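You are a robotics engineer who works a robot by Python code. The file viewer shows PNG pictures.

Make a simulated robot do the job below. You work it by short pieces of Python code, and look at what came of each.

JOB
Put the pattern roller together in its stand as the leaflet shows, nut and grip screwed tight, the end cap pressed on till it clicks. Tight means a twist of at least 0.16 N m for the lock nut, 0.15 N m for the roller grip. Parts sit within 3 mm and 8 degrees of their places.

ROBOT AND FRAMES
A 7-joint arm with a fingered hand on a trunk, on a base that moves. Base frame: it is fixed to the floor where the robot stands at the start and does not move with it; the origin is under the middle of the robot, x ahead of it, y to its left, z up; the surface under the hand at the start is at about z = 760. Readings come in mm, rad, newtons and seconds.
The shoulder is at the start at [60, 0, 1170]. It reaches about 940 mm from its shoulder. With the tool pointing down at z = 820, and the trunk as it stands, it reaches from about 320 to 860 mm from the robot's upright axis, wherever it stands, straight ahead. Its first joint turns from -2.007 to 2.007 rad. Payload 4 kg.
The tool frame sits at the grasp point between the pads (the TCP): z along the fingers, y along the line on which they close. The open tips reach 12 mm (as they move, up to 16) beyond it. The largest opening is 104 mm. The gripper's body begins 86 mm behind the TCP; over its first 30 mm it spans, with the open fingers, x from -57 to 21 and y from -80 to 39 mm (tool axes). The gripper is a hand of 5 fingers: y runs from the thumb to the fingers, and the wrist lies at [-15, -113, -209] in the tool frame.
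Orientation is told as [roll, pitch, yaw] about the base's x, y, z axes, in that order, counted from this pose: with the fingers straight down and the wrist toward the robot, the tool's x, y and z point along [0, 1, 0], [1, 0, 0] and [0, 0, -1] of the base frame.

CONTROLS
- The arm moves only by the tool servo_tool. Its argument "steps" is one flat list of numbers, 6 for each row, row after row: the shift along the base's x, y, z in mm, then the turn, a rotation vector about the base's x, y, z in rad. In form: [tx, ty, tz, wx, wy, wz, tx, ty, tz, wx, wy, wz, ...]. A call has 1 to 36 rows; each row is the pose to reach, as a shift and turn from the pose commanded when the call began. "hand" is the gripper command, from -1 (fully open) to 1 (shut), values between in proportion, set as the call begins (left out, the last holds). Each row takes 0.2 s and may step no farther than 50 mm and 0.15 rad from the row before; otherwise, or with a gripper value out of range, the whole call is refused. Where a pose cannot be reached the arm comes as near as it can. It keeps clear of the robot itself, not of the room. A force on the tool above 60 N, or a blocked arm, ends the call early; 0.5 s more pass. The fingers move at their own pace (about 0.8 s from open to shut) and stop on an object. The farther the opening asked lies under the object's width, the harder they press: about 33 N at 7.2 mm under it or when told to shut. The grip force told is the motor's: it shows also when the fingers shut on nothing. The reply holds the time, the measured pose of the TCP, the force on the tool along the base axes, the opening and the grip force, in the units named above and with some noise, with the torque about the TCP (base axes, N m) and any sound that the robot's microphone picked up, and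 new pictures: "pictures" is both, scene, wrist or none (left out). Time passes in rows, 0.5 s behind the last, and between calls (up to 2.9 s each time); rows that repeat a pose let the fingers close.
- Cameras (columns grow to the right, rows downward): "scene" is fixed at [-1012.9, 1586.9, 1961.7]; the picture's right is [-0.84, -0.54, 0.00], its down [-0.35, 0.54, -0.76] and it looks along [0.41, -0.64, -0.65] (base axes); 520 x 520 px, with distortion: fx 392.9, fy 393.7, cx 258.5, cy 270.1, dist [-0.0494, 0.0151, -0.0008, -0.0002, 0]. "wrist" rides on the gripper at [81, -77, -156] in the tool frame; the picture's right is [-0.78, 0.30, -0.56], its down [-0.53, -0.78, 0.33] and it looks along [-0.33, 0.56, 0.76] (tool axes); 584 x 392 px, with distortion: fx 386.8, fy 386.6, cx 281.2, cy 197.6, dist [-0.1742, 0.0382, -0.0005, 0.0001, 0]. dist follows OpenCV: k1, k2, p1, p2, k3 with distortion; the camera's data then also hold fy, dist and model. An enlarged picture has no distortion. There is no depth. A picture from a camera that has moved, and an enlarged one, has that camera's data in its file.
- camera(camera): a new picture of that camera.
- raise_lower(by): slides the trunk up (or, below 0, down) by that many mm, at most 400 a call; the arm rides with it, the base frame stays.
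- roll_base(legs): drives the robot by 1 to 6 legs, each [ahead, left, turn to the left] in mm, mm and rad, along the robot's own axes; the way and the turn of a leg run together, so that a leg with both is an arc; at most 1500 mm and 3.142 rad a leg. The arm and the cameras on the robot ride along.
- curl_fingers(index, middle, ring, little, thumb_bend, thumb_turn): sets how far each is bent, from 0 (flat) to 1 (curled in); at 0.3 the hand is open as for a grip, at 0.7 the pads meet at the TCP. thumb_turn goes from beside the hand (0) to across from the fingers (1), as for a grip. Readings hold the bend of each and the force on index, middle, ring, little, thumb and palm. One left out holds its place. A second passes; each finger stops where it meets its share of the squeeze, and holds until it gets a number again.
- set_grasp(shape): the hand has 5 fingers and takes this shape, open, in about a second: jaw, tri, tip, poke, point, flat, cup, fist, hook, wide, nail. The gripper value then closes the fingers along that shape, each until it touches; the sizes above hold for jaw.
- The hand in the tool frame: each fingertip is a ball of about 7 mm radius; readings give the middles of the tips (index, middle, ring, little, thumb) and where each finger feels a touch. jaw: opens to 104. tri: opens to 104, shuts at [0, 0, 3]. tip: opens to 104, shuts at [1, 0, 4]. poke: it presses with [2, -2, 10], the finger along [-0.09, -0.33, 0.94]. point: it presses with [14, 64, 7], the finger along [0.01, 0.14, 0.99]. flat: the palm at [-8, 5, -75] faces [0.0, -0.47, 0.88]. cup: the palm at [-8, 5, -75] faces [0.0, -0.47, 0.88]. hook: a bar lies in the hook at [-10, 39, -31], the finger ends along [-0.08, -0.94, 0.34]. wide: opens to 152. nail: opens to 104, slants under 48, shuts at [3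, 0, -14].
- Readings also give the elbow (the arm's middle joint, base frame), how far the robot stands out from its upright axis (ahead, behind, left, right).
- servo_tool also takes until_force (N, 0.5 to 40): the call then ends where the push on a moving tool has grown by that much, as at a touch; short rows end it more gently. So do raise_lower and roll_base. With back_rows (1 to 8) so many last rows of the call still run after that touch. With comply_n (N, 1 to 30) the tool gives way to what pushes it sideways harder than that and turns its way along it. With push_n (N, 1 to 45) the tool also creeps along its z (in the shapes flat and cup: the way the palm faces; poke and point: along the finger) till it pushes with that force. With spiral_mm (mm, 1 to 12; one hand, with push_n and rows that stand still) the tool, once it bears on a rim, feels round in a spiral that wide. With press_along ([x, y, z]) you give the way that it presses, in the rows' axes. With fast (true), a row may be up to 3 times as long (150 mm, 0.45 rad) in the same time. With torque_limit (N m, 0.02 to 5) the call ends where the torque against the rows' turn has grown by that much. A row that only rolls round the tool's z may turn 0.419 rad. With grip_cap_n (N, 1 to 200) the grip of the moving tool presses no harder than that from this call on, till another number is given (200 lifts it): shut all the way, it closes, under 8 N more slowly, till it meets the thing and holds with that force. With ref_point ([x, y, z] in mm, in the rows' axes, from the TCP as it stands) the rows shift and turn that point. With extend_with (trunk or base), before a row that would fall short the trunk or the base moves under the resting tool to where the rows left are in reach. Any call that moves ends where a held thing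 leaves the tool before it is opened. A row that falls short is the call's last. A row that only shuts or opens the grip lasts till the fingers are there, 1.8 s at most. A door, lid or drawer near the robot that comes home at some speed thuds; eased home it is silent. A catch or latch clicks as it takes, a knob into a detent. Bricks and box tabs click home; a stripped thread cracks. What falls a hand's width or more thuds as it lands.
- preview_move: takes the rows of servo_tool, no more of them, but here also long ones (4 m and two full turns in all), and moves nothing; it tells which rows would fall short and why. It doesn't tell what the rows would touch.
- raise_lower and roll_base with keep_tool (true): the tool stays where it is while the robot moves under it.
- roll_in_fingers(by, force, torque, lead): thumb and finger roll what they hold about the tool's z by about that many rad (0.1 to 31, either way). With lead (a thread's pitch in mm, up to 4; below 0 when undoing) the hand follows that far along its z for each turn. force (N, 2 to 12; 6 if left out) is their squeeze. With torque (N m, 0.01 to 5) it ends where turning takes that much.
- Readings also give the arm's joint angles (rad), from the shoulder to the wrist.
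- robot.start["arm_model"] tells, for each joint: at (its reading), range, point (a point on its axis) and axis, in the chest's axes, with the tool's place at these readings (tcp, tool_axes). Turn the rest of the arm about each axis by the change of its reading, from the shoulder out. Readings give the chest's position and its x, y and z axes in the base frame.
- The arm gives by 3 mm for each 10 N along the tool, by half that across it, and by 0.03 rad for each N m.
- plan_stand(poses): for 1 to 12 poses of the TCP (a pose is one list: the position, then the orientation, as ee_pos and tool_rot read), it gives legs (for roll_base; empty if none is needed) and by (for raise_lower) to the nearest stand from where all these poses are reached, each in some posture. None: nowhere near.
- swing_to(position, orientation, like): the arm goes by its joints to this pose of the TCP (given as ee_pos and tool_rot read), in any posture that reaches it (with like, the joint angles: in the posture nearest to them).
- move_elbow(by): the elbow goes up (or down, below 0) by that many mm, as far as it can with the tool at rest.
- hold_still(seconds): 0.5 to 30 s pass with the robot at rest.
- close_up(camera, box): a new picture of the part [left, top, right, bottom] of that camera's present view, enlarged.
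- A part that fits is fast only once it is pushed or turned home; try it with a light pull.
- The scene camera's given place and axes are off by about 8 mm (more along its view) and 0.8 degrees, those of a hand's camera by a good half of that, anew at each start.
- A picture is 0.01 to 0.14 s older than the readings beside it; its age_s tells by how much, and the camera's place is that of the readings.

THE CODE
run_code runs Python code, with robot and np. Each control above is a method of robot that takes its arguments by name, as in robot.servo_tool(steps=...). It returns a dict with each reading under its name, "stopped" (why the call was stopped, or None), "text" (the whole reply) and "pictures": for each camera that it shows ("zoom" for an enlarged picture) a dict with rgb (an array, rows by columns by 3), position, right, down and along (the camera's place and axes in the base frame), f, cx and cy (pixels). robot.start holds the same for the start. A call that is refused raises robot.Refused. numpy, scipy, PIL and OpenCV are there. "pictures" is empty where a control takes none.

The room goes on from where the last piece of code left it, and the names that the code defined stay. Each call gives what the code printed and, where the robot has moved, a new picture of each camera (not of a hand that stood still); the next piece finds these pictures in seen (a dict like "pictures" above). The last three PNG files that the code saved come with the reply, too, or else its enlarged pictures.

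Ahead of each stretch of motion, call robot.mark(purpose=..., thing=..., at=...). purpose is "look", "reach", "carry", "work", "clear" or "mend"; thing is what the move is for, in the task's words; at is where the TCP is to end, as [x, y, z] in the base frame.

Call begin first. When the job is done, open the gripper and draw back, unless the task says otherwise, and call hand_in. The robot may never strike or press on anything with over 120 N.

Request:
begin()

```text
The code runs in /workdir/runs/start0.
time: 0.0
ee_pos: [540.6, 123.9, 997.4]
tool_rot: [-0.003, 0.0, 0.001]
force: [-0.5, 0.9, 0.2]
moment: [0.0, 0.0, 0.0]
finger_gap: 103.6
grip_force: 0.0
shape: jaw
bend: [0.3, 0.3, 0.3, 0.3, 0.3, 0.97]
finger forces: [0.0, 0.0, 0.1, 0.0, 0.0, 0.1]
fingertips: [[6.3, 57.5, 3.6], [-10.7, 59.8, 4.4], [-27.7, 58.6, 0.7], [-43.1, 57.2, -19.1], [-0.4, -59.1, 1.9]]
joint angles: [-0.185, 0.485, 0.119, 1.984, 1.759, -0.222, -1.564]
elbow: [223.7, 31.6, 1482.4]
trunk travel left (down, up): [-750.0, 240.0]
robot x, y, heading: [-2.4, 1.3, -0.001]
stands out: [617.0, 276.0, 276.0, 276.0]
chest position: [1.3, 0.6, 1168.6]
chest axes: [[1.0, 0.0, -0.0014], [0.0, 1.0, -0.001], [0.0014, 0.001, 1.0]]
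at 0 s; pictures: scene, wrist
```

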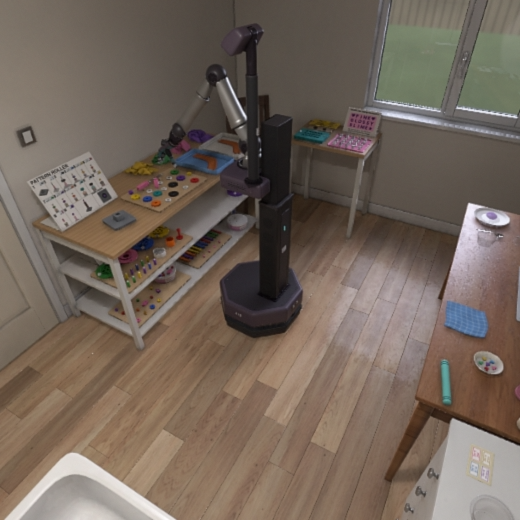

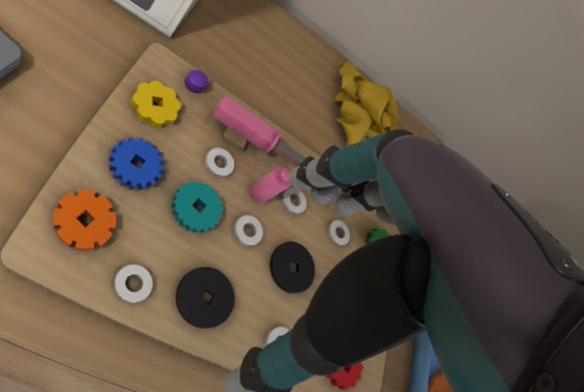

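```python
from PIL import Image
import cv2, json
print({k:(v if k not in('pictures',) else None) for k,v in robot.start.items()})
def save(p,name,scale=1):
    im=Image.fromarray(p['rgb'])
    if scale!=1: im=im.resize((int(im.width*scale),int(im.height*scale)),Image.LANCZOS)
    im.save(name)
r=robot.close_up(camera='scene',box=[20,140,130,240]); z1=r['pictures']['zoom']; save(z1,'a.png')
print({k:v for k,v in z1.items() if k!='rgb'}, z1['rgb'].shape)
r=robot.close_up(camera='scene',box=[95,140,215,240]); z2=r['pictures']['zoom']; save(z2,'b.png')
```

```text
{'stopped': None, 'text': 'time: 0.0\nee_pos: [540.6, 123.9, 997.4]\ntool_rot: [-0.003, 0.0, 0.001]\nforce: [-0.5, 0.9, 0.2]\nmoment: [0.0, 0.0, 0.0]\nfinger_gap: 103.6\ngrip_force: 0.0\nshape: jaw\nbend: [0.3, 0.3, 0.3, 0.3, 0.3, 0.97]\nfinger forces: [0.0, 0.0, 0.1, 0.0, 0.0, 0.1]\nfingertips: [[6.3, 57.5, 3.6], [-10.7, 59.8, 4.4], [-27.7, 58.6, 0.7], [-43.1, 57.2, -19.1], [-0.4, -59.1, 1.9]]\njoint angles: [-0.185, 0.485, 0.119, 1.984, 1.759, -0.222, -1.564]\nelbow: [223.7, 31.6, 1482.4]\ntrunk travel left (down, up): [-750.0, 240.0]\nrobot x, y, heading: [-2.4, 1.3, -0.001]\nstands out: [617.0, 276.0, 276.0, 276.0]\nchest position: [1.3, 0.6, 1168.6]\nchest axes: [[1.0, 0.0, -0.0014], [0.0, 1.0, -0.001], [0.0014, 0.001, 1.0]]', 'time': 0.0, 'ee_pos': [540.6, 123.9, 997.4], 'tool_rot': [-0.003, 0.0, 0.001], 'force': [-0.5, 0.9, 0.2], 'moment': [0.0, 0.0, 0.0], 'finger_gap': 103.6, 'grip_force': 0.0, 'shape': 'jaw', 'bend': [0.3, 0.3, 0.3, 0.3, 0.3, 0.97], 'finger forces': [0.0, 0.0, 0.1, 0.0, 0.0, 0.1], 'fingertips': [[6.3, 57.5, 3.6], [-10.7, 59.8, 4.4], [-27.7, 58.6, 0.7], [-43.1, 57.2, -19.1], [-0.4, -59.1, 1.9]], 'joint angles': [-0.185, 0.485, 0.119, 1.984, 1.759, -0.222, -1.564], 'elbow': [223.7, 31.6, 1482.4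], 'trunk travel left (down, up)': [-750.0, 240.0], 'robot x, y, heading': [-2.4, 1.3, -0.001], 'stands out': [617.0, 276.0, 276.0, 276.0], 'chest position': [1.3, 0.6, 1168.6], 'chest axes': [[1.0, 0.0, -0.0014], [0.0, 1.0, -0.001], [0.0014, 0.001, 1.0]], 'pictures': None, 'arm_model': {'at': [-0.18483, 0.48555, 0.11816, 1.98426, 1.75999, -0.22131, -1.56399], 'range': [[-1.95477, 1.95477], [-0.31416, 2.70526], [-2.56563, 2.56563], [0.03491, 2.6529], [-2.86234, 2.86234], [-2.00713, 2.00713], [-3.00197, 3.00197]], 'point': [[58.6, -1.0, -99.8], [58.4, -1.1, 0.2], [106.5, 7.8, 93.1], [218.6, 28.6, 310.0], [284.3, 53.2, 222.8], [424.2, 105.7, 37.4], [466.4, 105.7, -18.4]], 'axis': [[0.0014, 0.001, -1.0], [-0.1837, 0.983, 0.0007], [0.4575, 0.0849, 0.8851], [-0.2851, 0.9569, 0.0556], [0.5874, 0.2202, -0.7787], [0.7975, 0.0061, 0.6033], [0.6033, 0.0008, -0.7975]], 'slides': [False, False, False, False, False, False, False], 'tcp': [538.0, 120.9, -171.6], 'tool_axes': [[0.0001, 1.0, 0.0011], [1.0, -0.0001, 0.0019], [0.0019, 0.0011, -1.0]]}}
{'position': array([-1012.9,  1586.9,  1961.7]), 'right': array([-0.8392, -0.5438,  0.    ]), 'down': array([-0.3516,  0.5426, -0.7628]), 'along': array([ 0.4149, -0.6402, -0.6466]), 'f': 1789.7, 'cx': 1108.2, 'cy': 630.0, 'age_s': 0.067} (520, 520, 3)
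at 0 s; pictures: a.png, b.png
```

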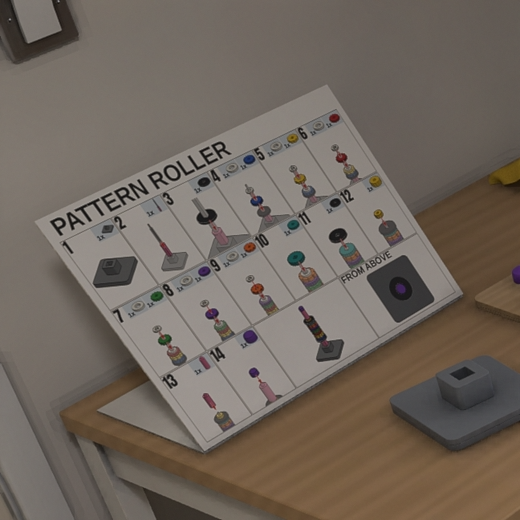

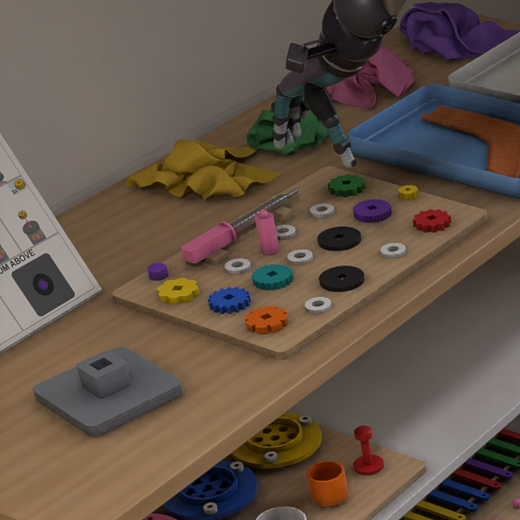

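```python
def zoom(cam,box,name,scale=1):
    r=robot.close_up(camera=cam,box=box); z=r['pictures']['zoom']; save(z,name,scale); return z
zoom('scene',[28,160,78,210],'a.png',2)
zoom('scene',[62,150,112,200],'b.png',2)
zoom('scene',[42,185,92,235],'c.png',2)
```

```text
at 0 s; pictures: a.png, b.png, c.png
```

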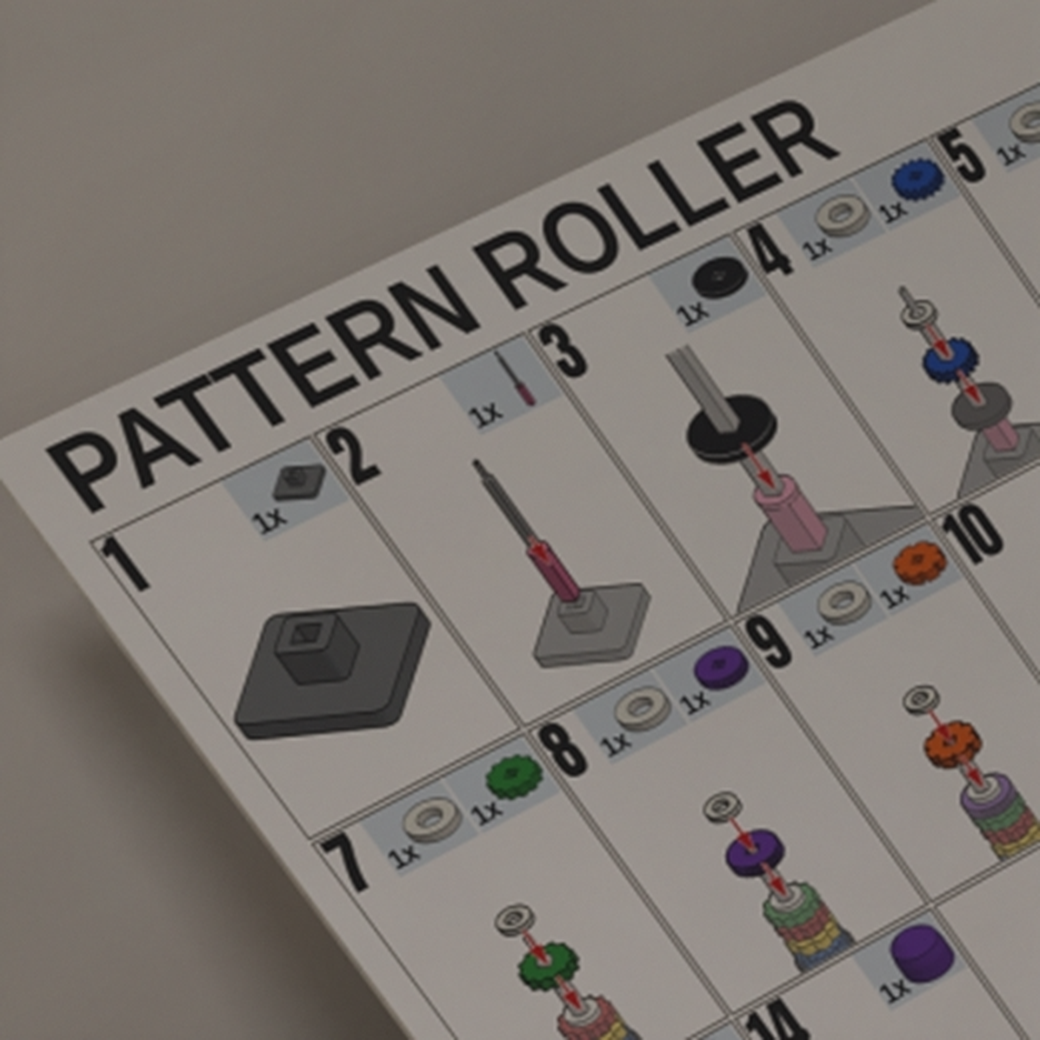

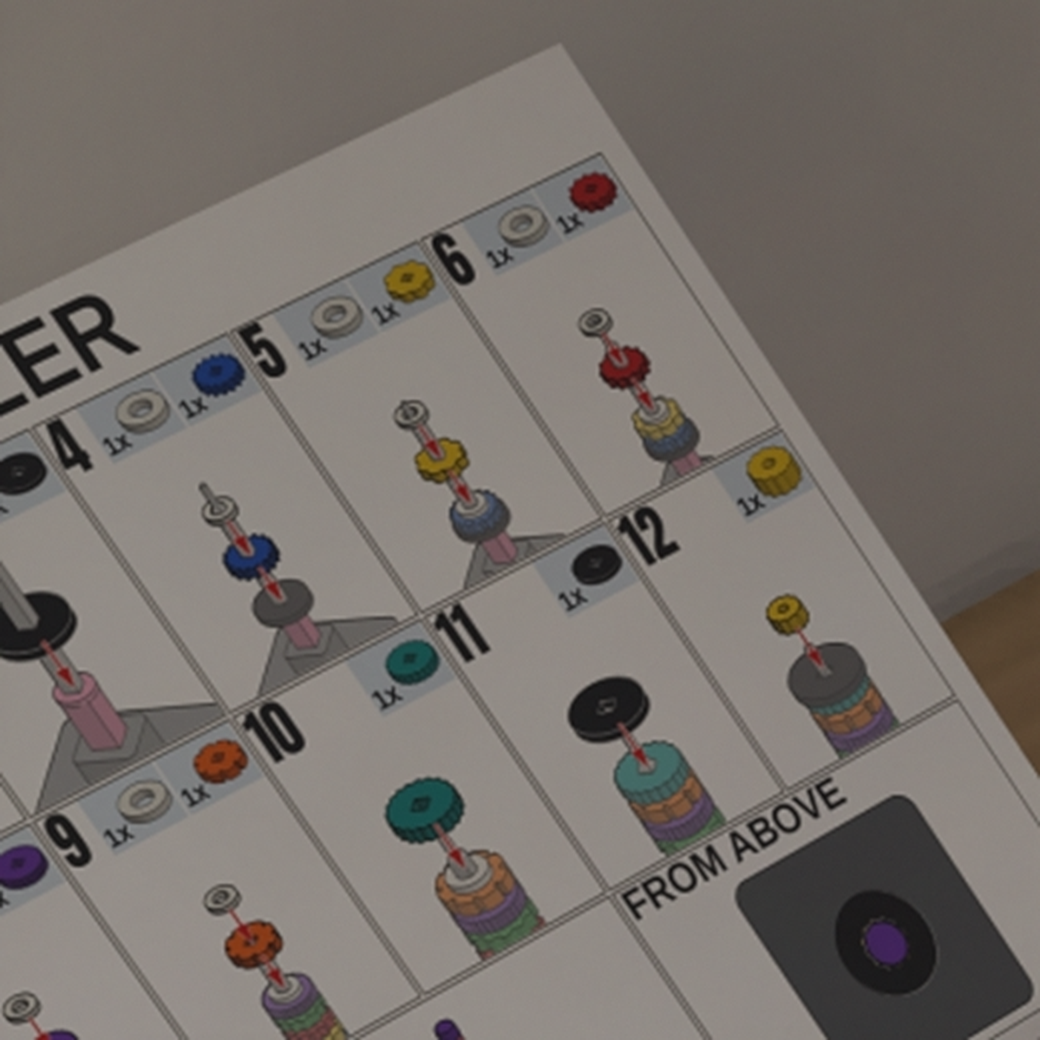

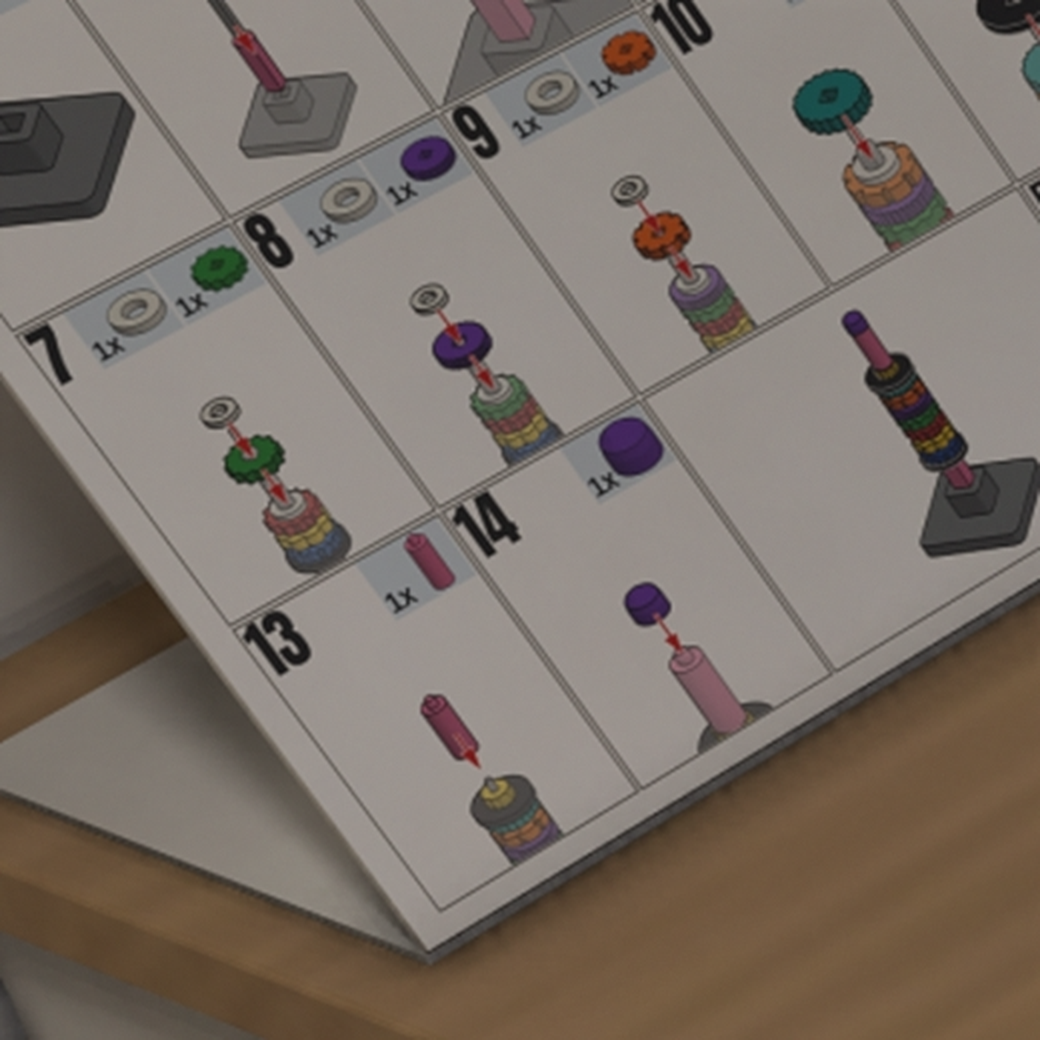

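```python
zoom('scene',[118,170,178,220],'a.png',2)
zoom('scene',[155,165,212,210],'b.png',2)
zoom('scene',[97,200,142,240],'c.png',2)
```

```text
at 0 s; pictures: a.png, b.png, c.png
```

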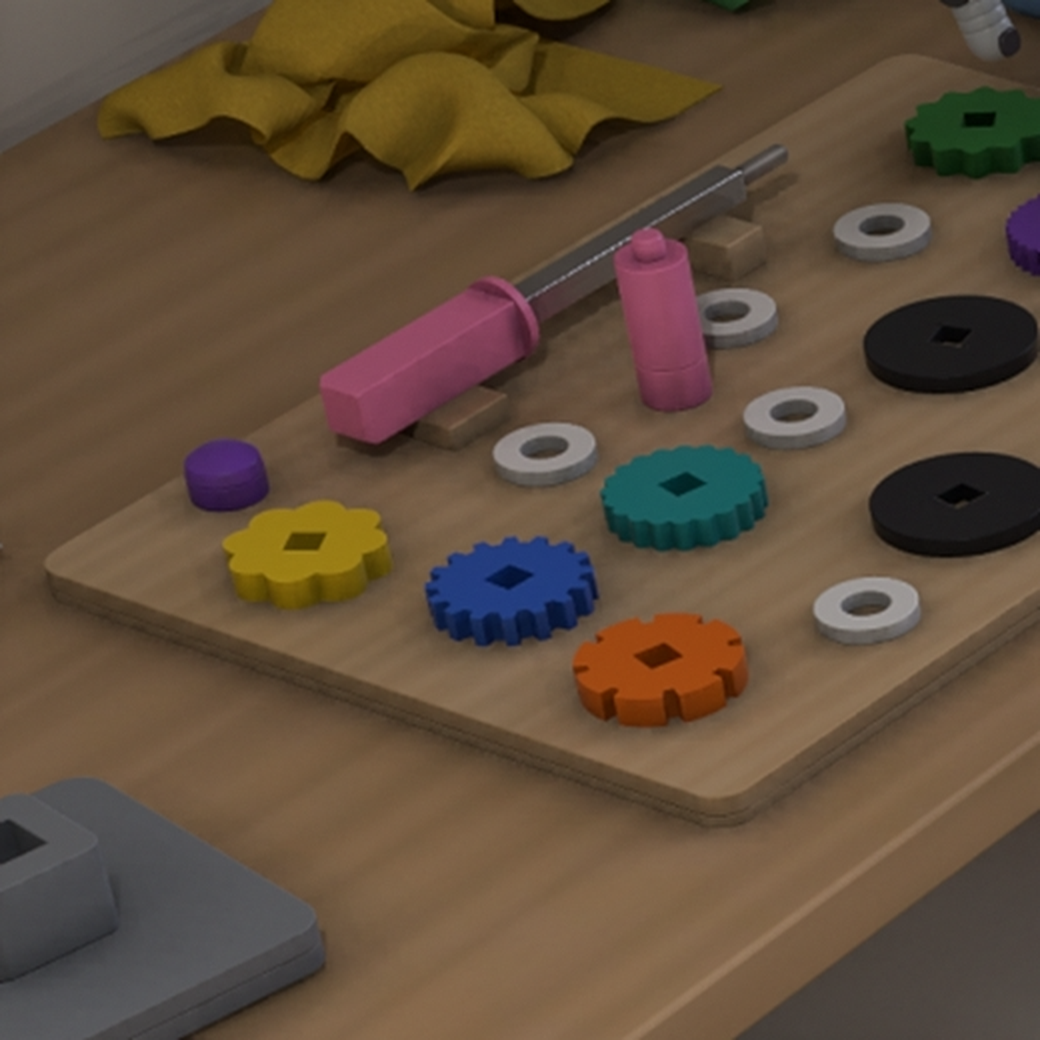

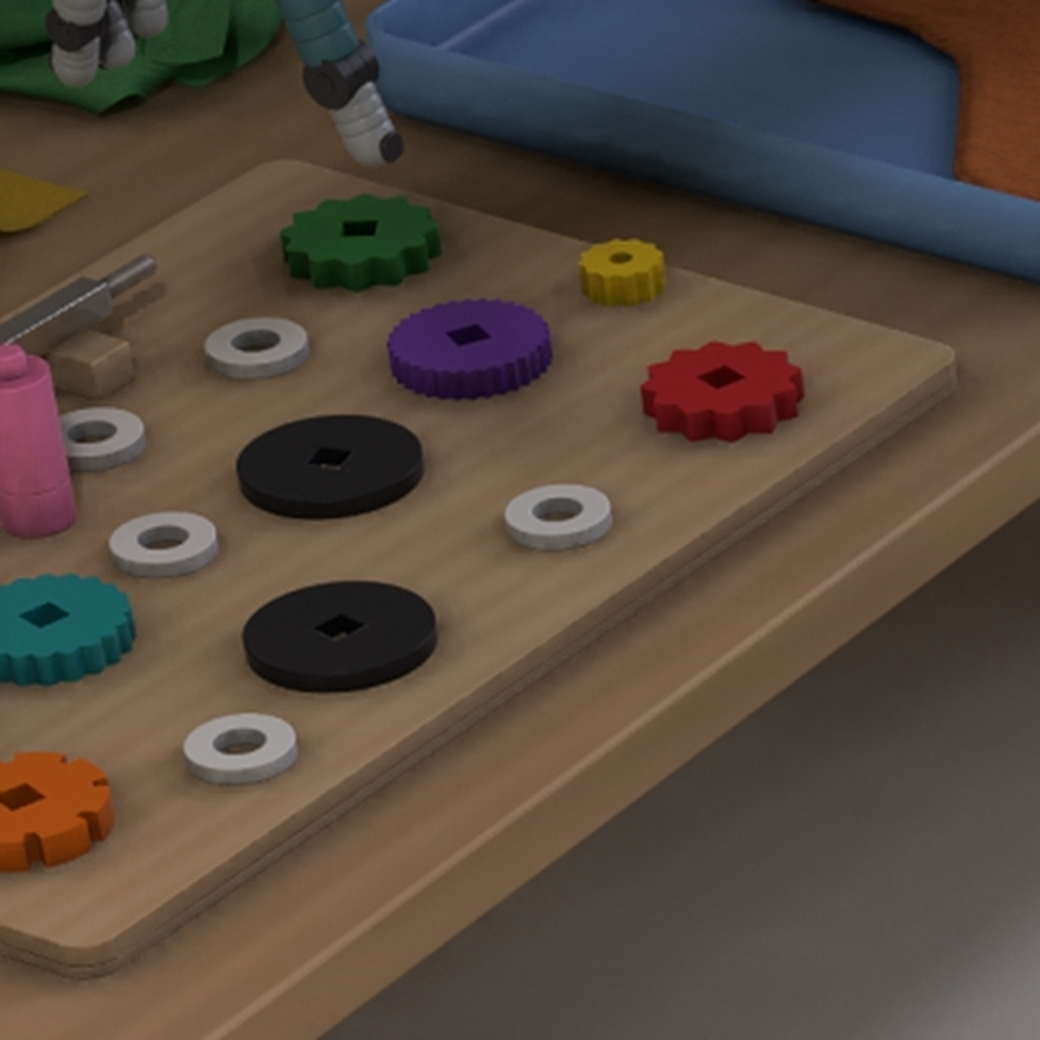

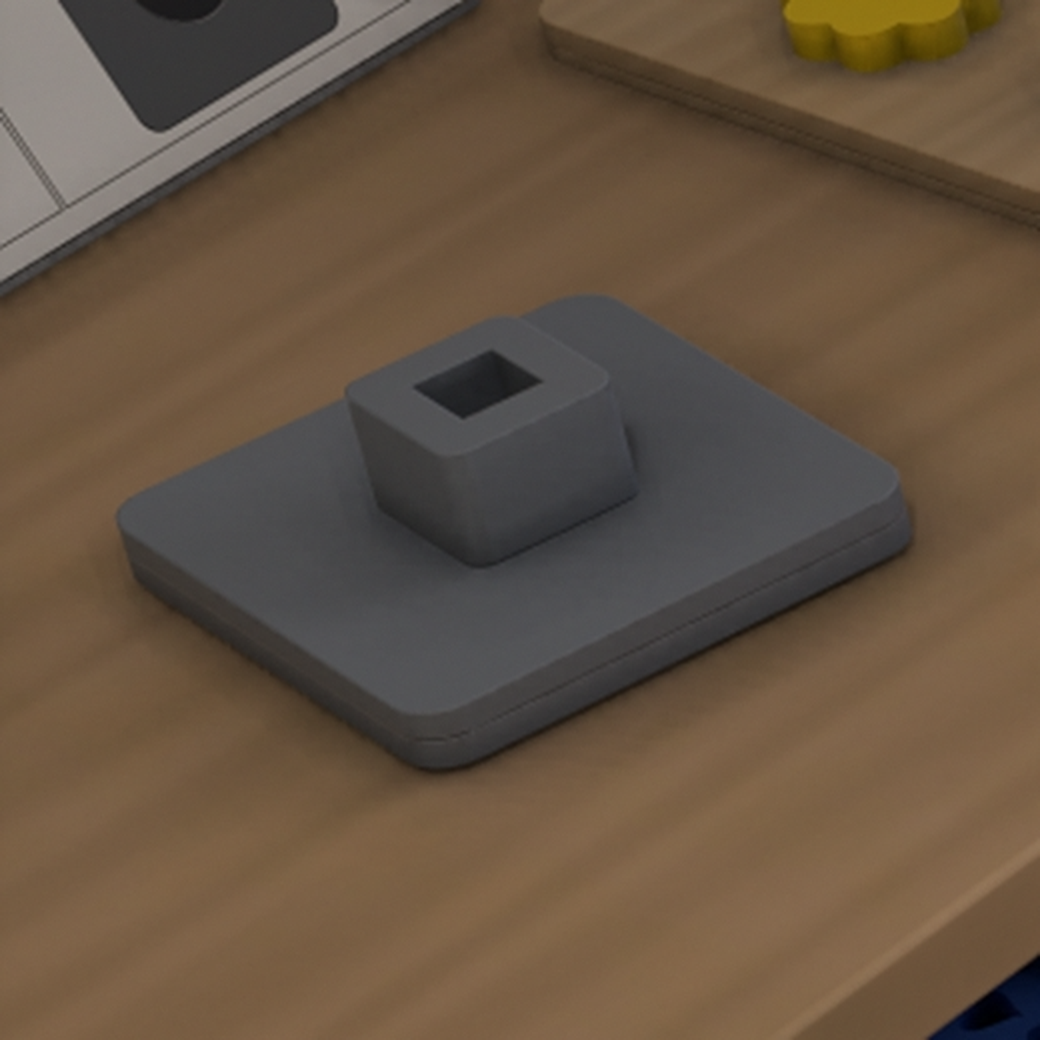

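```python
r=robot.camera(camera='wrist'); w0=r['pictures']['wrist']; print({k:v for k,v in w0.items() if k!='rgb'})
zw1=zoom('wrist',[110,50,330,220],'a.png',2)
zw2=zoom('wrist',[30,160,330,350],'b.png',2)
zw3=zoom('wrist',[220,160,420,392],'c.png',2)
print({k:v for k,v in zw1.items() if k!='rgb'},zw1['rgb'].shape)
```

```text
{'position': array([ 463.2,  204.7, 1152.4]), 'right': array([ 0.2969, -0.7757,  0.5569]), 'down': array([-0.7771, -0.5352, -0.3312]), 'along': array([ 0.555 , -0.3344, -0.7617]), 'f': 386.8, 'cx': 281.2, 'cy': 197.6, 'fy': 386.6, 'dist': array([-1.742e-01,  3.820e-02, -5.000e-04,  1.000e-04,  0.000e+00]), 'model': 'radial', 'age_s': 0.03}
{'position': array([ 463.2,  204.7, 1152.4]), 'right': array([ 0.2969, -0.7757,  0.5569]), 'down': array([-0.7771, -0.5352, -0.3312]), 'along': array([ 0.555 , -0.3344, -0.7617]), 'f': 838.6, 'cx': 435.3, 'cy': 340.9, 'age_s': 0.03} (391, 584, 3)
at 0 s; pictures: a.png, b.png, c.png
```

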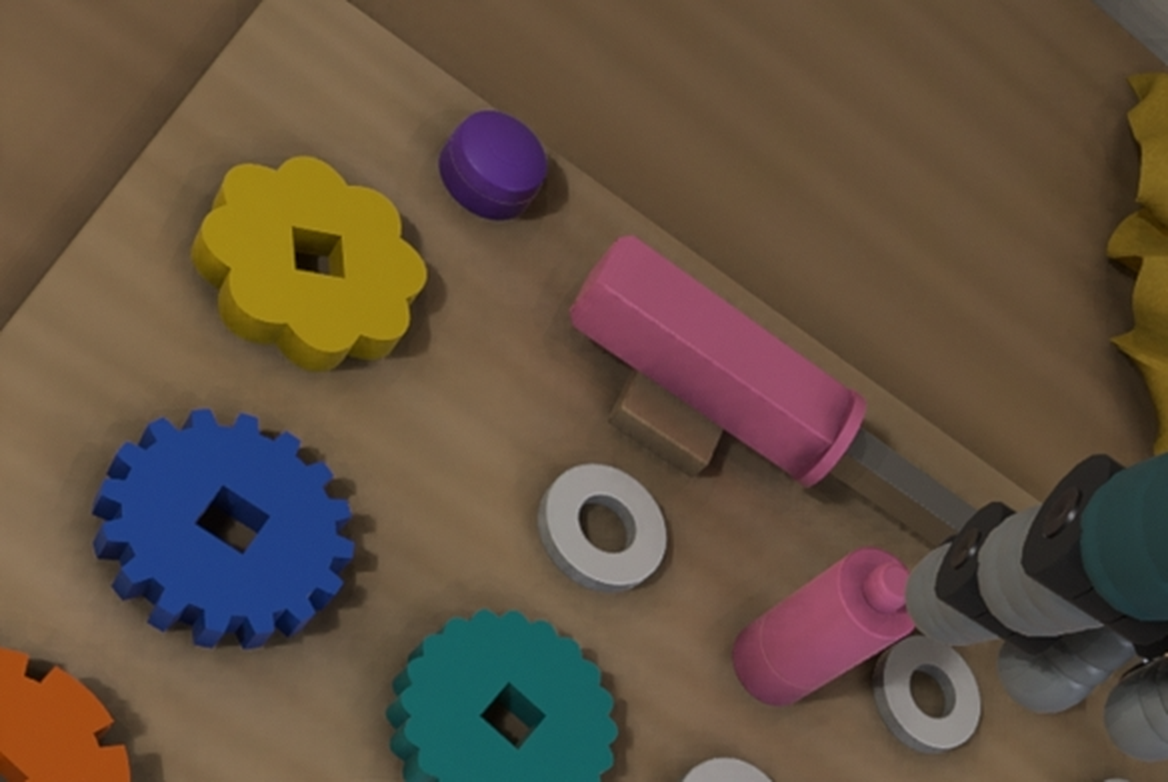

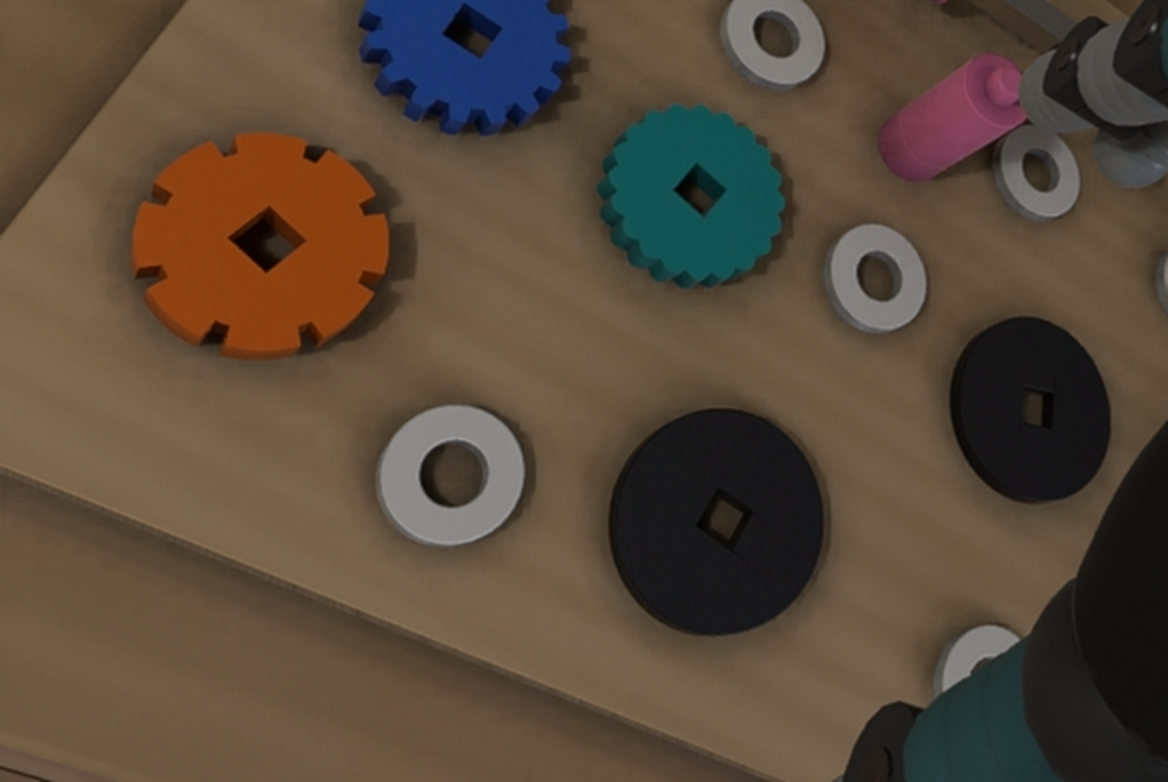

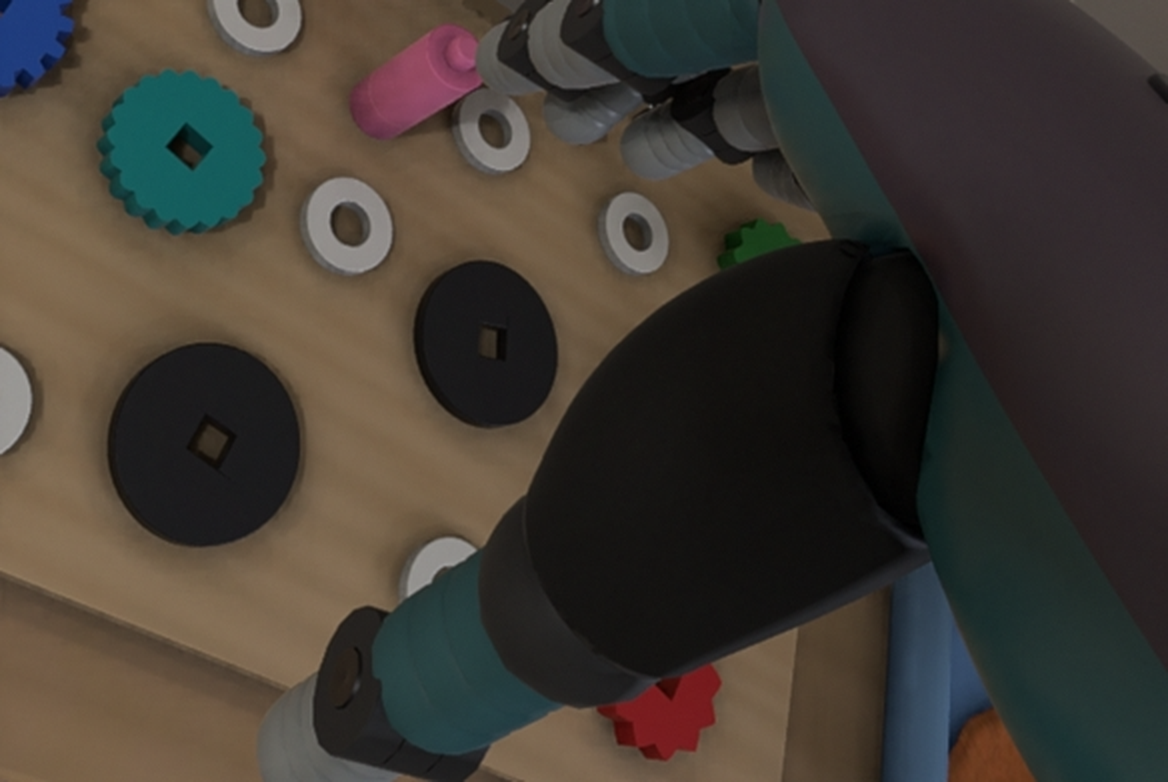

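```python
from scipy.spatial.transform import Rotation as Rot
from scipy.optimize import least_squares
from PIL import ImageDraw
def camR(p): return np.array([p['right'],p['down'],p['along']],float).T
def proj(p,P):
    P=np.asarray(P,float); R=camR(p); q=(P-np.array(p['position']))@R
    x=q[...,0]/q[...,2]; y=q[...,1]/q[...,2]
    if p.get('dist') is not None:
        k1,k2,p1,p2,k3=p['dist']; r2=x*x+y*y; s=1+k1*r2+k2*r2**2+k3*r2**3
        x,y=x*s+2*p1*x*y+p2*(r2+2*x*x), y*s+p1*(r2+2*y*y)+2*p2*x*y
    return np.stack([p['f']*x+p['cx'],p.get('fy',p['f'])*y+p['cy']],-1)
def ray(p,uv):
    uv=np.asarray(uv,float)
    x0=(uv[...,0]-p['cx'])/p['f']; y0=(uv[...,1]-p['cy'])/p.get('fy',p['f']); x,y=x0,y0
    if p.get('dist') is not None:
        k1,k2,p1,p2,k3=p['dist']
        for _ in range(30):
            r2=x*x+y*y; s=1+k1*r2+k2*r2**2+k3*r2**3
            x,y=(x0-2*p1*x*y-p2*(r2+2*x*x))/s,(y0-p1*(r2+2*y*y)-2*p2*x*y)/s
    d=np.stack([x,y,np.ones_like(x)],-1)@camR(p).T
    return d/np.linalg.norm(d,axis=-1,keepdims=True)
def onz(p,uv,z):
    d=ray(p,uv); o=np.array(p['position'],float); t=(z-o[2])/d[...,2]
    return o+d*t[...,None] if np.ndim(t) else o+d*t
def tri(obs):
    A=np.zeros((3,3));b=np.zeros(3)
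    for p,uv in obs:
        d=ray(p,uv);M=np.eye(3)-np.outer(d,d);A+=M;b+=M@np.array(p['position'])
    X=np.linalg.solve(A,b)
    return X,[float(np.linalg.norm(np.cross(ray(p,uv),X-np.array(p['position'])))) for p,uv in obs]
def ortho(p,x0,x1,y0,y1,z,s=3):
    # picture up = +x, picture left = +y
    xs=x1-(np.arange(int((x1-x0)*s))+.5)/s; ys=y1-(np.arange(int((y1-y0)*s))+.5)/s
    X,Y=np.meshgrid(xs,ys,indexing='ij'); P=np.stack([X,Y,np.full_like(X,z)],-1)
    uv=proj(p,P).astype(np.float32)
    return cv2.remap(p['rgb'],uv[...,0],uv[...,1],cv2.INTER_CUBIC)
def grid(img,x0,x1,y0,y1,s,step=20):
    im=Image.fromarray(img);d=ImageDraw.Draw(im,'RGBA')
    for x in np.arange(np.ceil(x0/step)*step,x1,step):
        d.line([(0,(x1-x)*s),(im.width,(x1-x)*s)],fill=(255,255,255,50)); d.text((2,(x1-x)*s),str(int(x)),fill=(255,255,0,255))
    for y in np.arange(np.ceil(y0/step)*step,y1,step):
        d.line([((y1-y)*s,0),((y1-y)*s,im.height)],fill=(255,255,255,50)); d.text(((y1-y)*s,2),str(int(y)),fill=(255,255,0,255))
    return im
zs1=zoom('scene',[118,170,178,220],'t.png'); zs2=zoom('scene',[155,165,212,210],'t.png'); zs3=zoom('scene',[97,200,142,240],'t.png')
for n,a,b in [('yel',(zs1,(304/2,541/2)),(zw1,(318/2,252/2))),('blue',(zs1,(509/2,577/2)),(zw1,(232/2,519/2))),('teal',(zs1,(682/2,484/2)),(zw1,(513/2,715/2))),('orange',(zs1,(657/2,656/2)),(zw2,(267/2,239/2))),('blk1',(zs1,(961/2,494/2)),(zw2,(724/2,518/2))),('blk2',(zs1,(951/2,335/2)),(zw2,(1038/2,408/2))),('w',(zs1,(545/2,447/2)),(zw1,(607/2,523/2))),('w',(zs1,(867/2,603/2)),(zw2,(454/2,473/2)))]:
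    print(n,tri([a,b]))
zs=zoom('scene',[97,150,212,250],'t.png')
grid(ortho(zs,380,800,-150,620,775,1.5),380,800,-150,620,1.5,50).save('a.png')
grid(ortho(w0,380,800,-150,620,775,1.5),380,800,-150,620,1.5,50).save('b.png')
import os; os.remove('t.png')
```

```text
yel (array([756.81086787, 231.04241801, 768.56411253]), [0.6924570590843071, 0.6924570590843824])
blue (array([674.93621568, 210.78976089, 769.74329393]), [1.5406823429901018, 1.5406823429899323])
teal (array([670.90299622, 128.40428926, 769.25484338]), [2.2376012023290275, 2.2376012023290226])
orange (array([590.29669629, 222.96967379, 771.32589242]), [2.386946251138752, 2.386946251138824])
blk1 (array([582.6966562 ,  77.75426301, 769.25604455]), [2.8667929973581012, 2.8667929973579334])
blk2 (array([669.34995047, -12.38472706, 767.4440421 ]), [3.5203784319523135, 3.5203784319525218])
w (array([741.92008537, 128.23347383, 762.6724501 ]), [1.391717781683266, 1.391717781682936])
w (array([560.03840993, 151.45196943, 767.43368265]), [2.597629756106011, 2.597629756106034])
at 0 s; pictures: a.png, b.png
```

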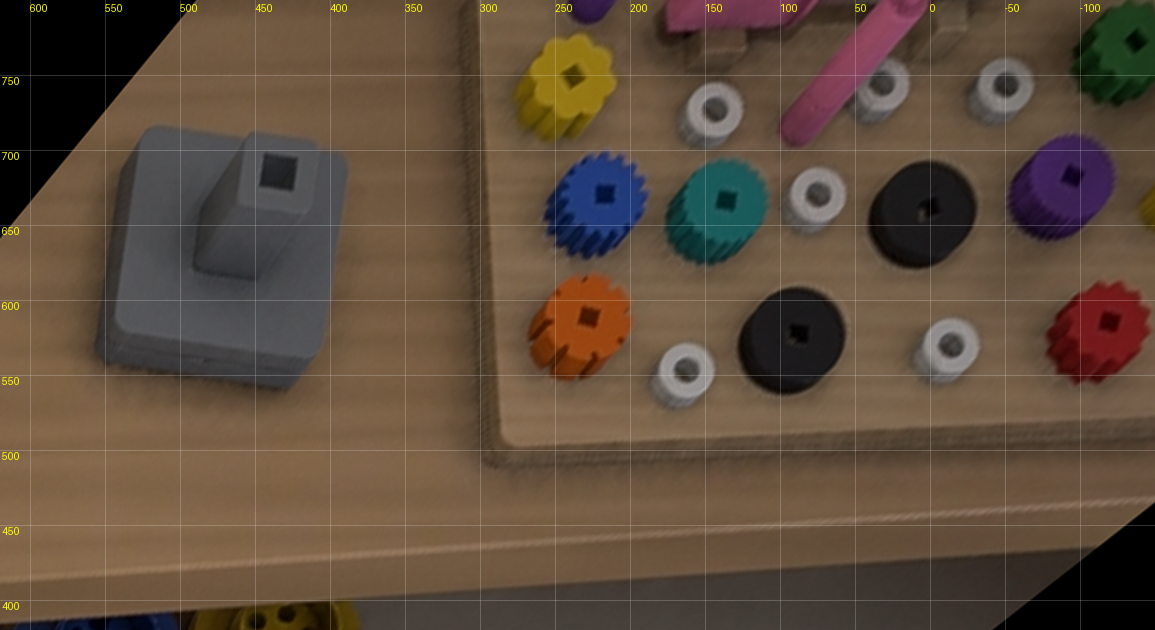

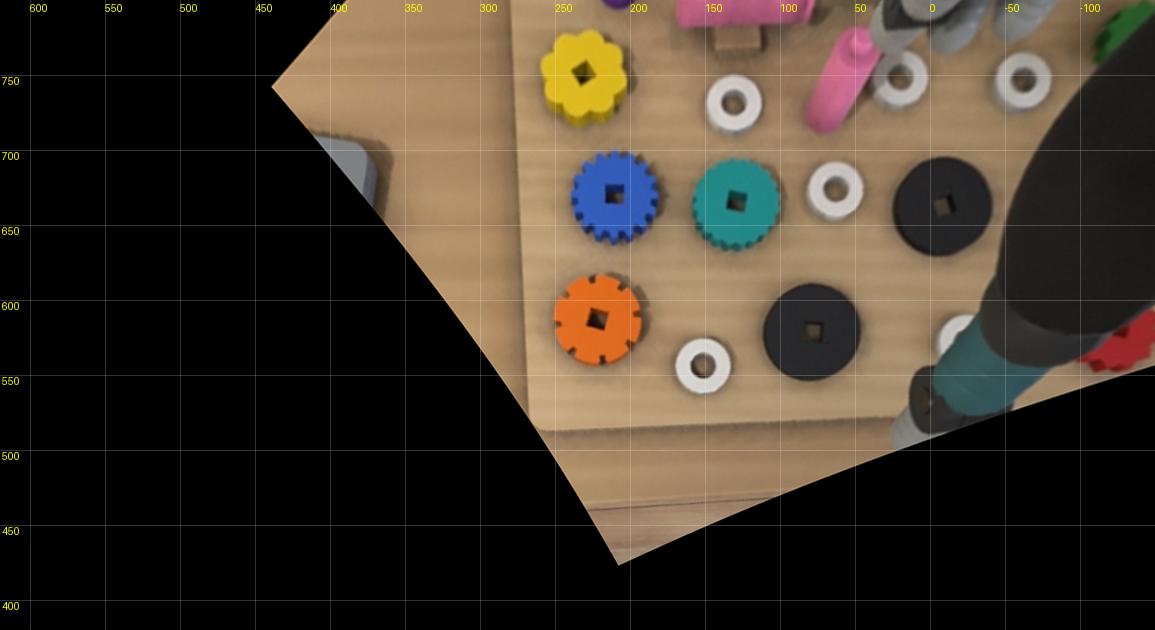

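```python
rs=[robot.camera(camera='wrist') for i in range(6)]
print(rs[0].keys())
for r in rs:
    p=r['pictures']['wrist']; print(r.get('time'),r.get('ee_pos'),r.get('tool_rot'),p['position'],p['right'],p['along'])
print(rs[0]['text'])
zs=zoom('scene',[97,150,212,250],'a.png')
grid(ortho(zs,650,950,-250,350,780,2),650,950,-250,350,2,50).save('a.png')
grid(ortho(w0,650,950,-250,350,780,2),650,950,-250,350,2,50).save('b.png')
```

```text
dict_keys(['stopped', 'text', 'taken', 'pictures'])
None None None [ 463.2  204.7 1152.4] [ 0.2969 -0.7757  0.5569] [ 0.555  -0.3344 -0.7617]
None None None [ 463.2  204.7 1152.4] [ 0.2969 -0.7757  0.5569] [ 0.555  -0.3344 -0.7617]
None None None [ 463.2  204.7 1152.4] [ 0.2969 -0.7757  0.5569] [ 0.555  -0.3344 -0.7617]
None None None [ 463.2  204.7 1152.4] [ 0.2969 -0.7757  0.5569] [ 0.555  -0.3344 -0.7617]
None None None [ 463.2  204.7 1152.4] [ 0.2969 -0.7757  0.5569] [ 0.555  -0.3344 -0.7617]
None None None [ 463.2  204.7 1152.4] [ 0.2969 -0.7757  0.5569] [ 0.555  -0.3344 -0.7617]
taken
at 0 s; pictures: a.png, b.png
```

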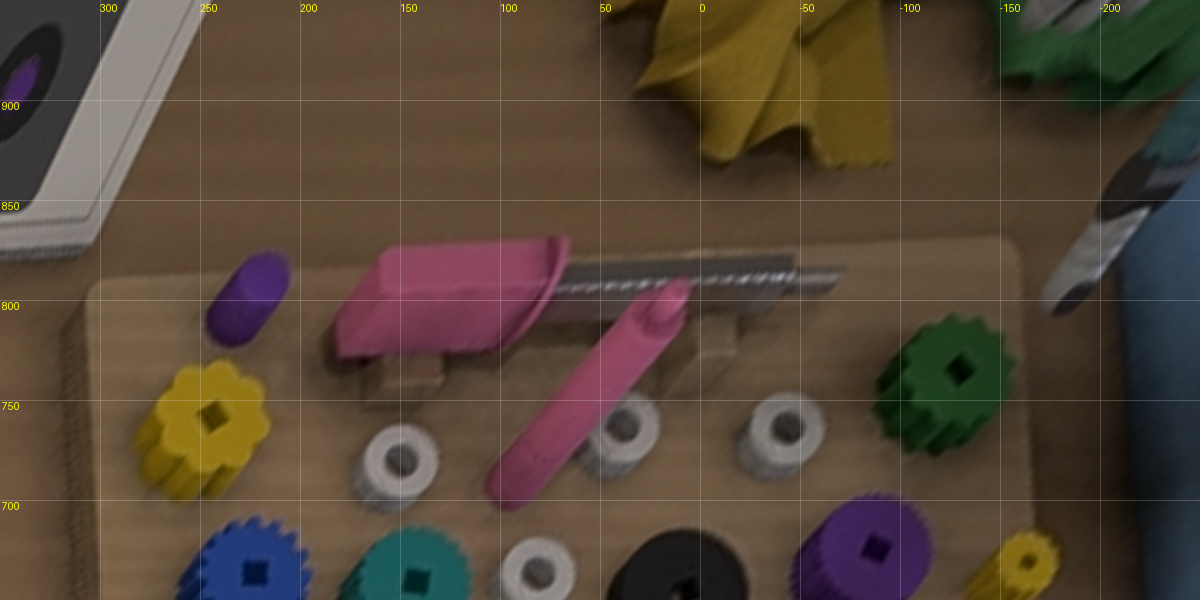

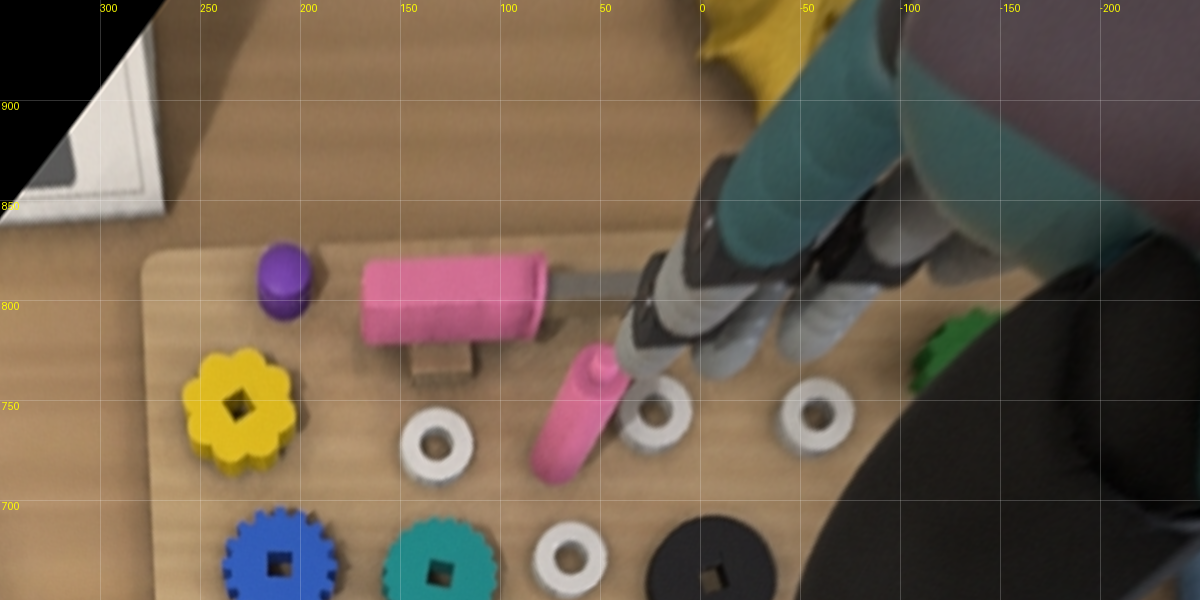

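```python
R0=np.array([[0,1,0],[1,0,0],[0,0,-1.]]).T
def Rtool(rpy): return Rot.from_euler('xyz',rpy).as_matrix()@R0
def rpy_of(R): return Rot.from_matrix(R@R0.T).as_euler('xyz')
D=np.pi/180
def tiles(cam='wrist',nx=4,ny=4):
    out=[]
    W,H=584,392
    for j in range(ny):
        for i in range(nx):
            w=W/nx*1.2;h=H/ny*1.2
            l=i*(W-w)/(nx-1);t=j*(H-h)/(ny-1)
            out.append(robot.close_up(camera=cam,box=[int(l),int(t),int(l+w),int(t+h)])['pictures']['zoom'])
    return out
import time
t0=time.time()
V=[dict(full=w0,tiles=tiles(),ee=np.array(robot.start['ee_pos']),rot=np.array(robot.start['tool_rot']))]
print(time.time()-t0,[ (t['f'],t['rgb'].shape) for t in V[0]['tiles'][:6]])
cur_p=np.array(robot.start['ee_pos']);cur_R=Rtool(robot.start['tool_rot'])
def prev(poses):
    st=[]
    for p,rpy in poses:
        st+=list(np.array(p)-cur_p)+list(Rot.from_matrix(Rtool(np.array(rpy)*D)@cur_R.T).as_rotvec())
    r=robot.preview_move(steps=[float(x) for x in st]); print(r['text'])
prev([((800,105,850),(30,0,0)),((800,105,780),(30,0,0)),((790,105,950),(30,0,0)),((635,450,950),(-60,0,-8)),((635,450,830),(-60,0,-8))])
prev([((800,105,850),(30,0,0)),((800,105,780),(30,0,0)),((790,105,950),(30,0,0)),((635,450,950),(-60,0,82)),((635,450,830),(-60,0,82))])
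for y in (-45,0,45,80):
    prev([((635,450,1050),(30,0,y)),((635,450,860),(30,0,y))])
Image.fromarray(V[0]['tiles'][5]['rgb']).save('a.png')
```

```text
8.057003259658813 [(1023.1, (391, 584, 3)), (1149.2, (391, 584, 3)), (1133.8, (391, 584, 3)), (990.4, (391, 584, 3)), (1083.0, (391, 584, 3)), (1235.5, (391, 584, 3))]
would fall short: row 4, 5 (row 4: joint 4 at its end (1 is at the shoulder); short by 103.0 mm and 0.419 rad; no clear posture reaches the last pose from here; it does with the base 141.0 mm ahead and 141.0 to the left; with extend_with the robot looks for a place from which the rows are in reach)
fingertips at the last pose, as now bent (base frame): [[692.0, 440.0, 823.0], [691.0, 431.0, 837.0], [691.0, 426.0, 854.0], [690.0, 435.0, 877.0], [575.0, 454.0, 829.0]]
every row is in reach
fingertips at the last pose, as now bent (base frame): [[642.0, 505.0, 823.0], [651.0, 505.0, 837.0], [656.0, 504.0, 854.0], [647.0, 504.0, 877.0], [628.0, 389.0, 829.0]]
every row is in reach
fingertips at the last pose, as now bent (base frame): [[680.0, 412.0, 860.0], [670.0, 401.0, 851.0], [659.0, 389.0, 846.0], [641.0, 375.0, 855.0], [593.0, 490.0, 858.0]]
every row is in reach
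fingertips at the last pose, as now bent (base frame): [[692.0, 455.0, 860.0], [693.0, 440.0, 851.0], [693.0, 424.0, 846.0], [691.0, 401.0, 855.0], [575.0, 449.0, 858.0]]
would fall short: row 2 (row 2: joint 7 at its end (1 is at the shoulder); short by 121.0 mm and 0.0 rad; another posture of the arm reaches the last pose; with extend_with the robot looks for a place from which the rows are in reach)
fingertips at the last pose, as now bent (base frame): [[670.0, 494.0, 860.0], [681.0, 484.0, 851.0], [693.0, 472.0, 846.0], [707.0, 455.0, 855.0], [592.0, 407.0, 858.0]]
would fall short: row 1, 2 (row 1: joint 7 at its end (1 is at the shoulder); short by 122.0 mm and 0.524 rad; no clear posture reaches the last pose from here; it does with the base 71.0 mm ahead and 71.0 to the left and the trunk moved by -150.0; it does with the tool turned by [0.244, -0.419, -0.192] rad about the base axes; with extend_with the robot looks for a place from which the rows are in reach)
fingertips at the last pose, as now bent (base frame): [[638.0, 506.0, 860.0], [652.0, 505.0, 851.0], [668.0, 502.0, 846.0], [690.0, 496.0, 855.0], [623.0, 390.0, 858.0]]
at 0 s; pictures: scene, wrist, a.png
```

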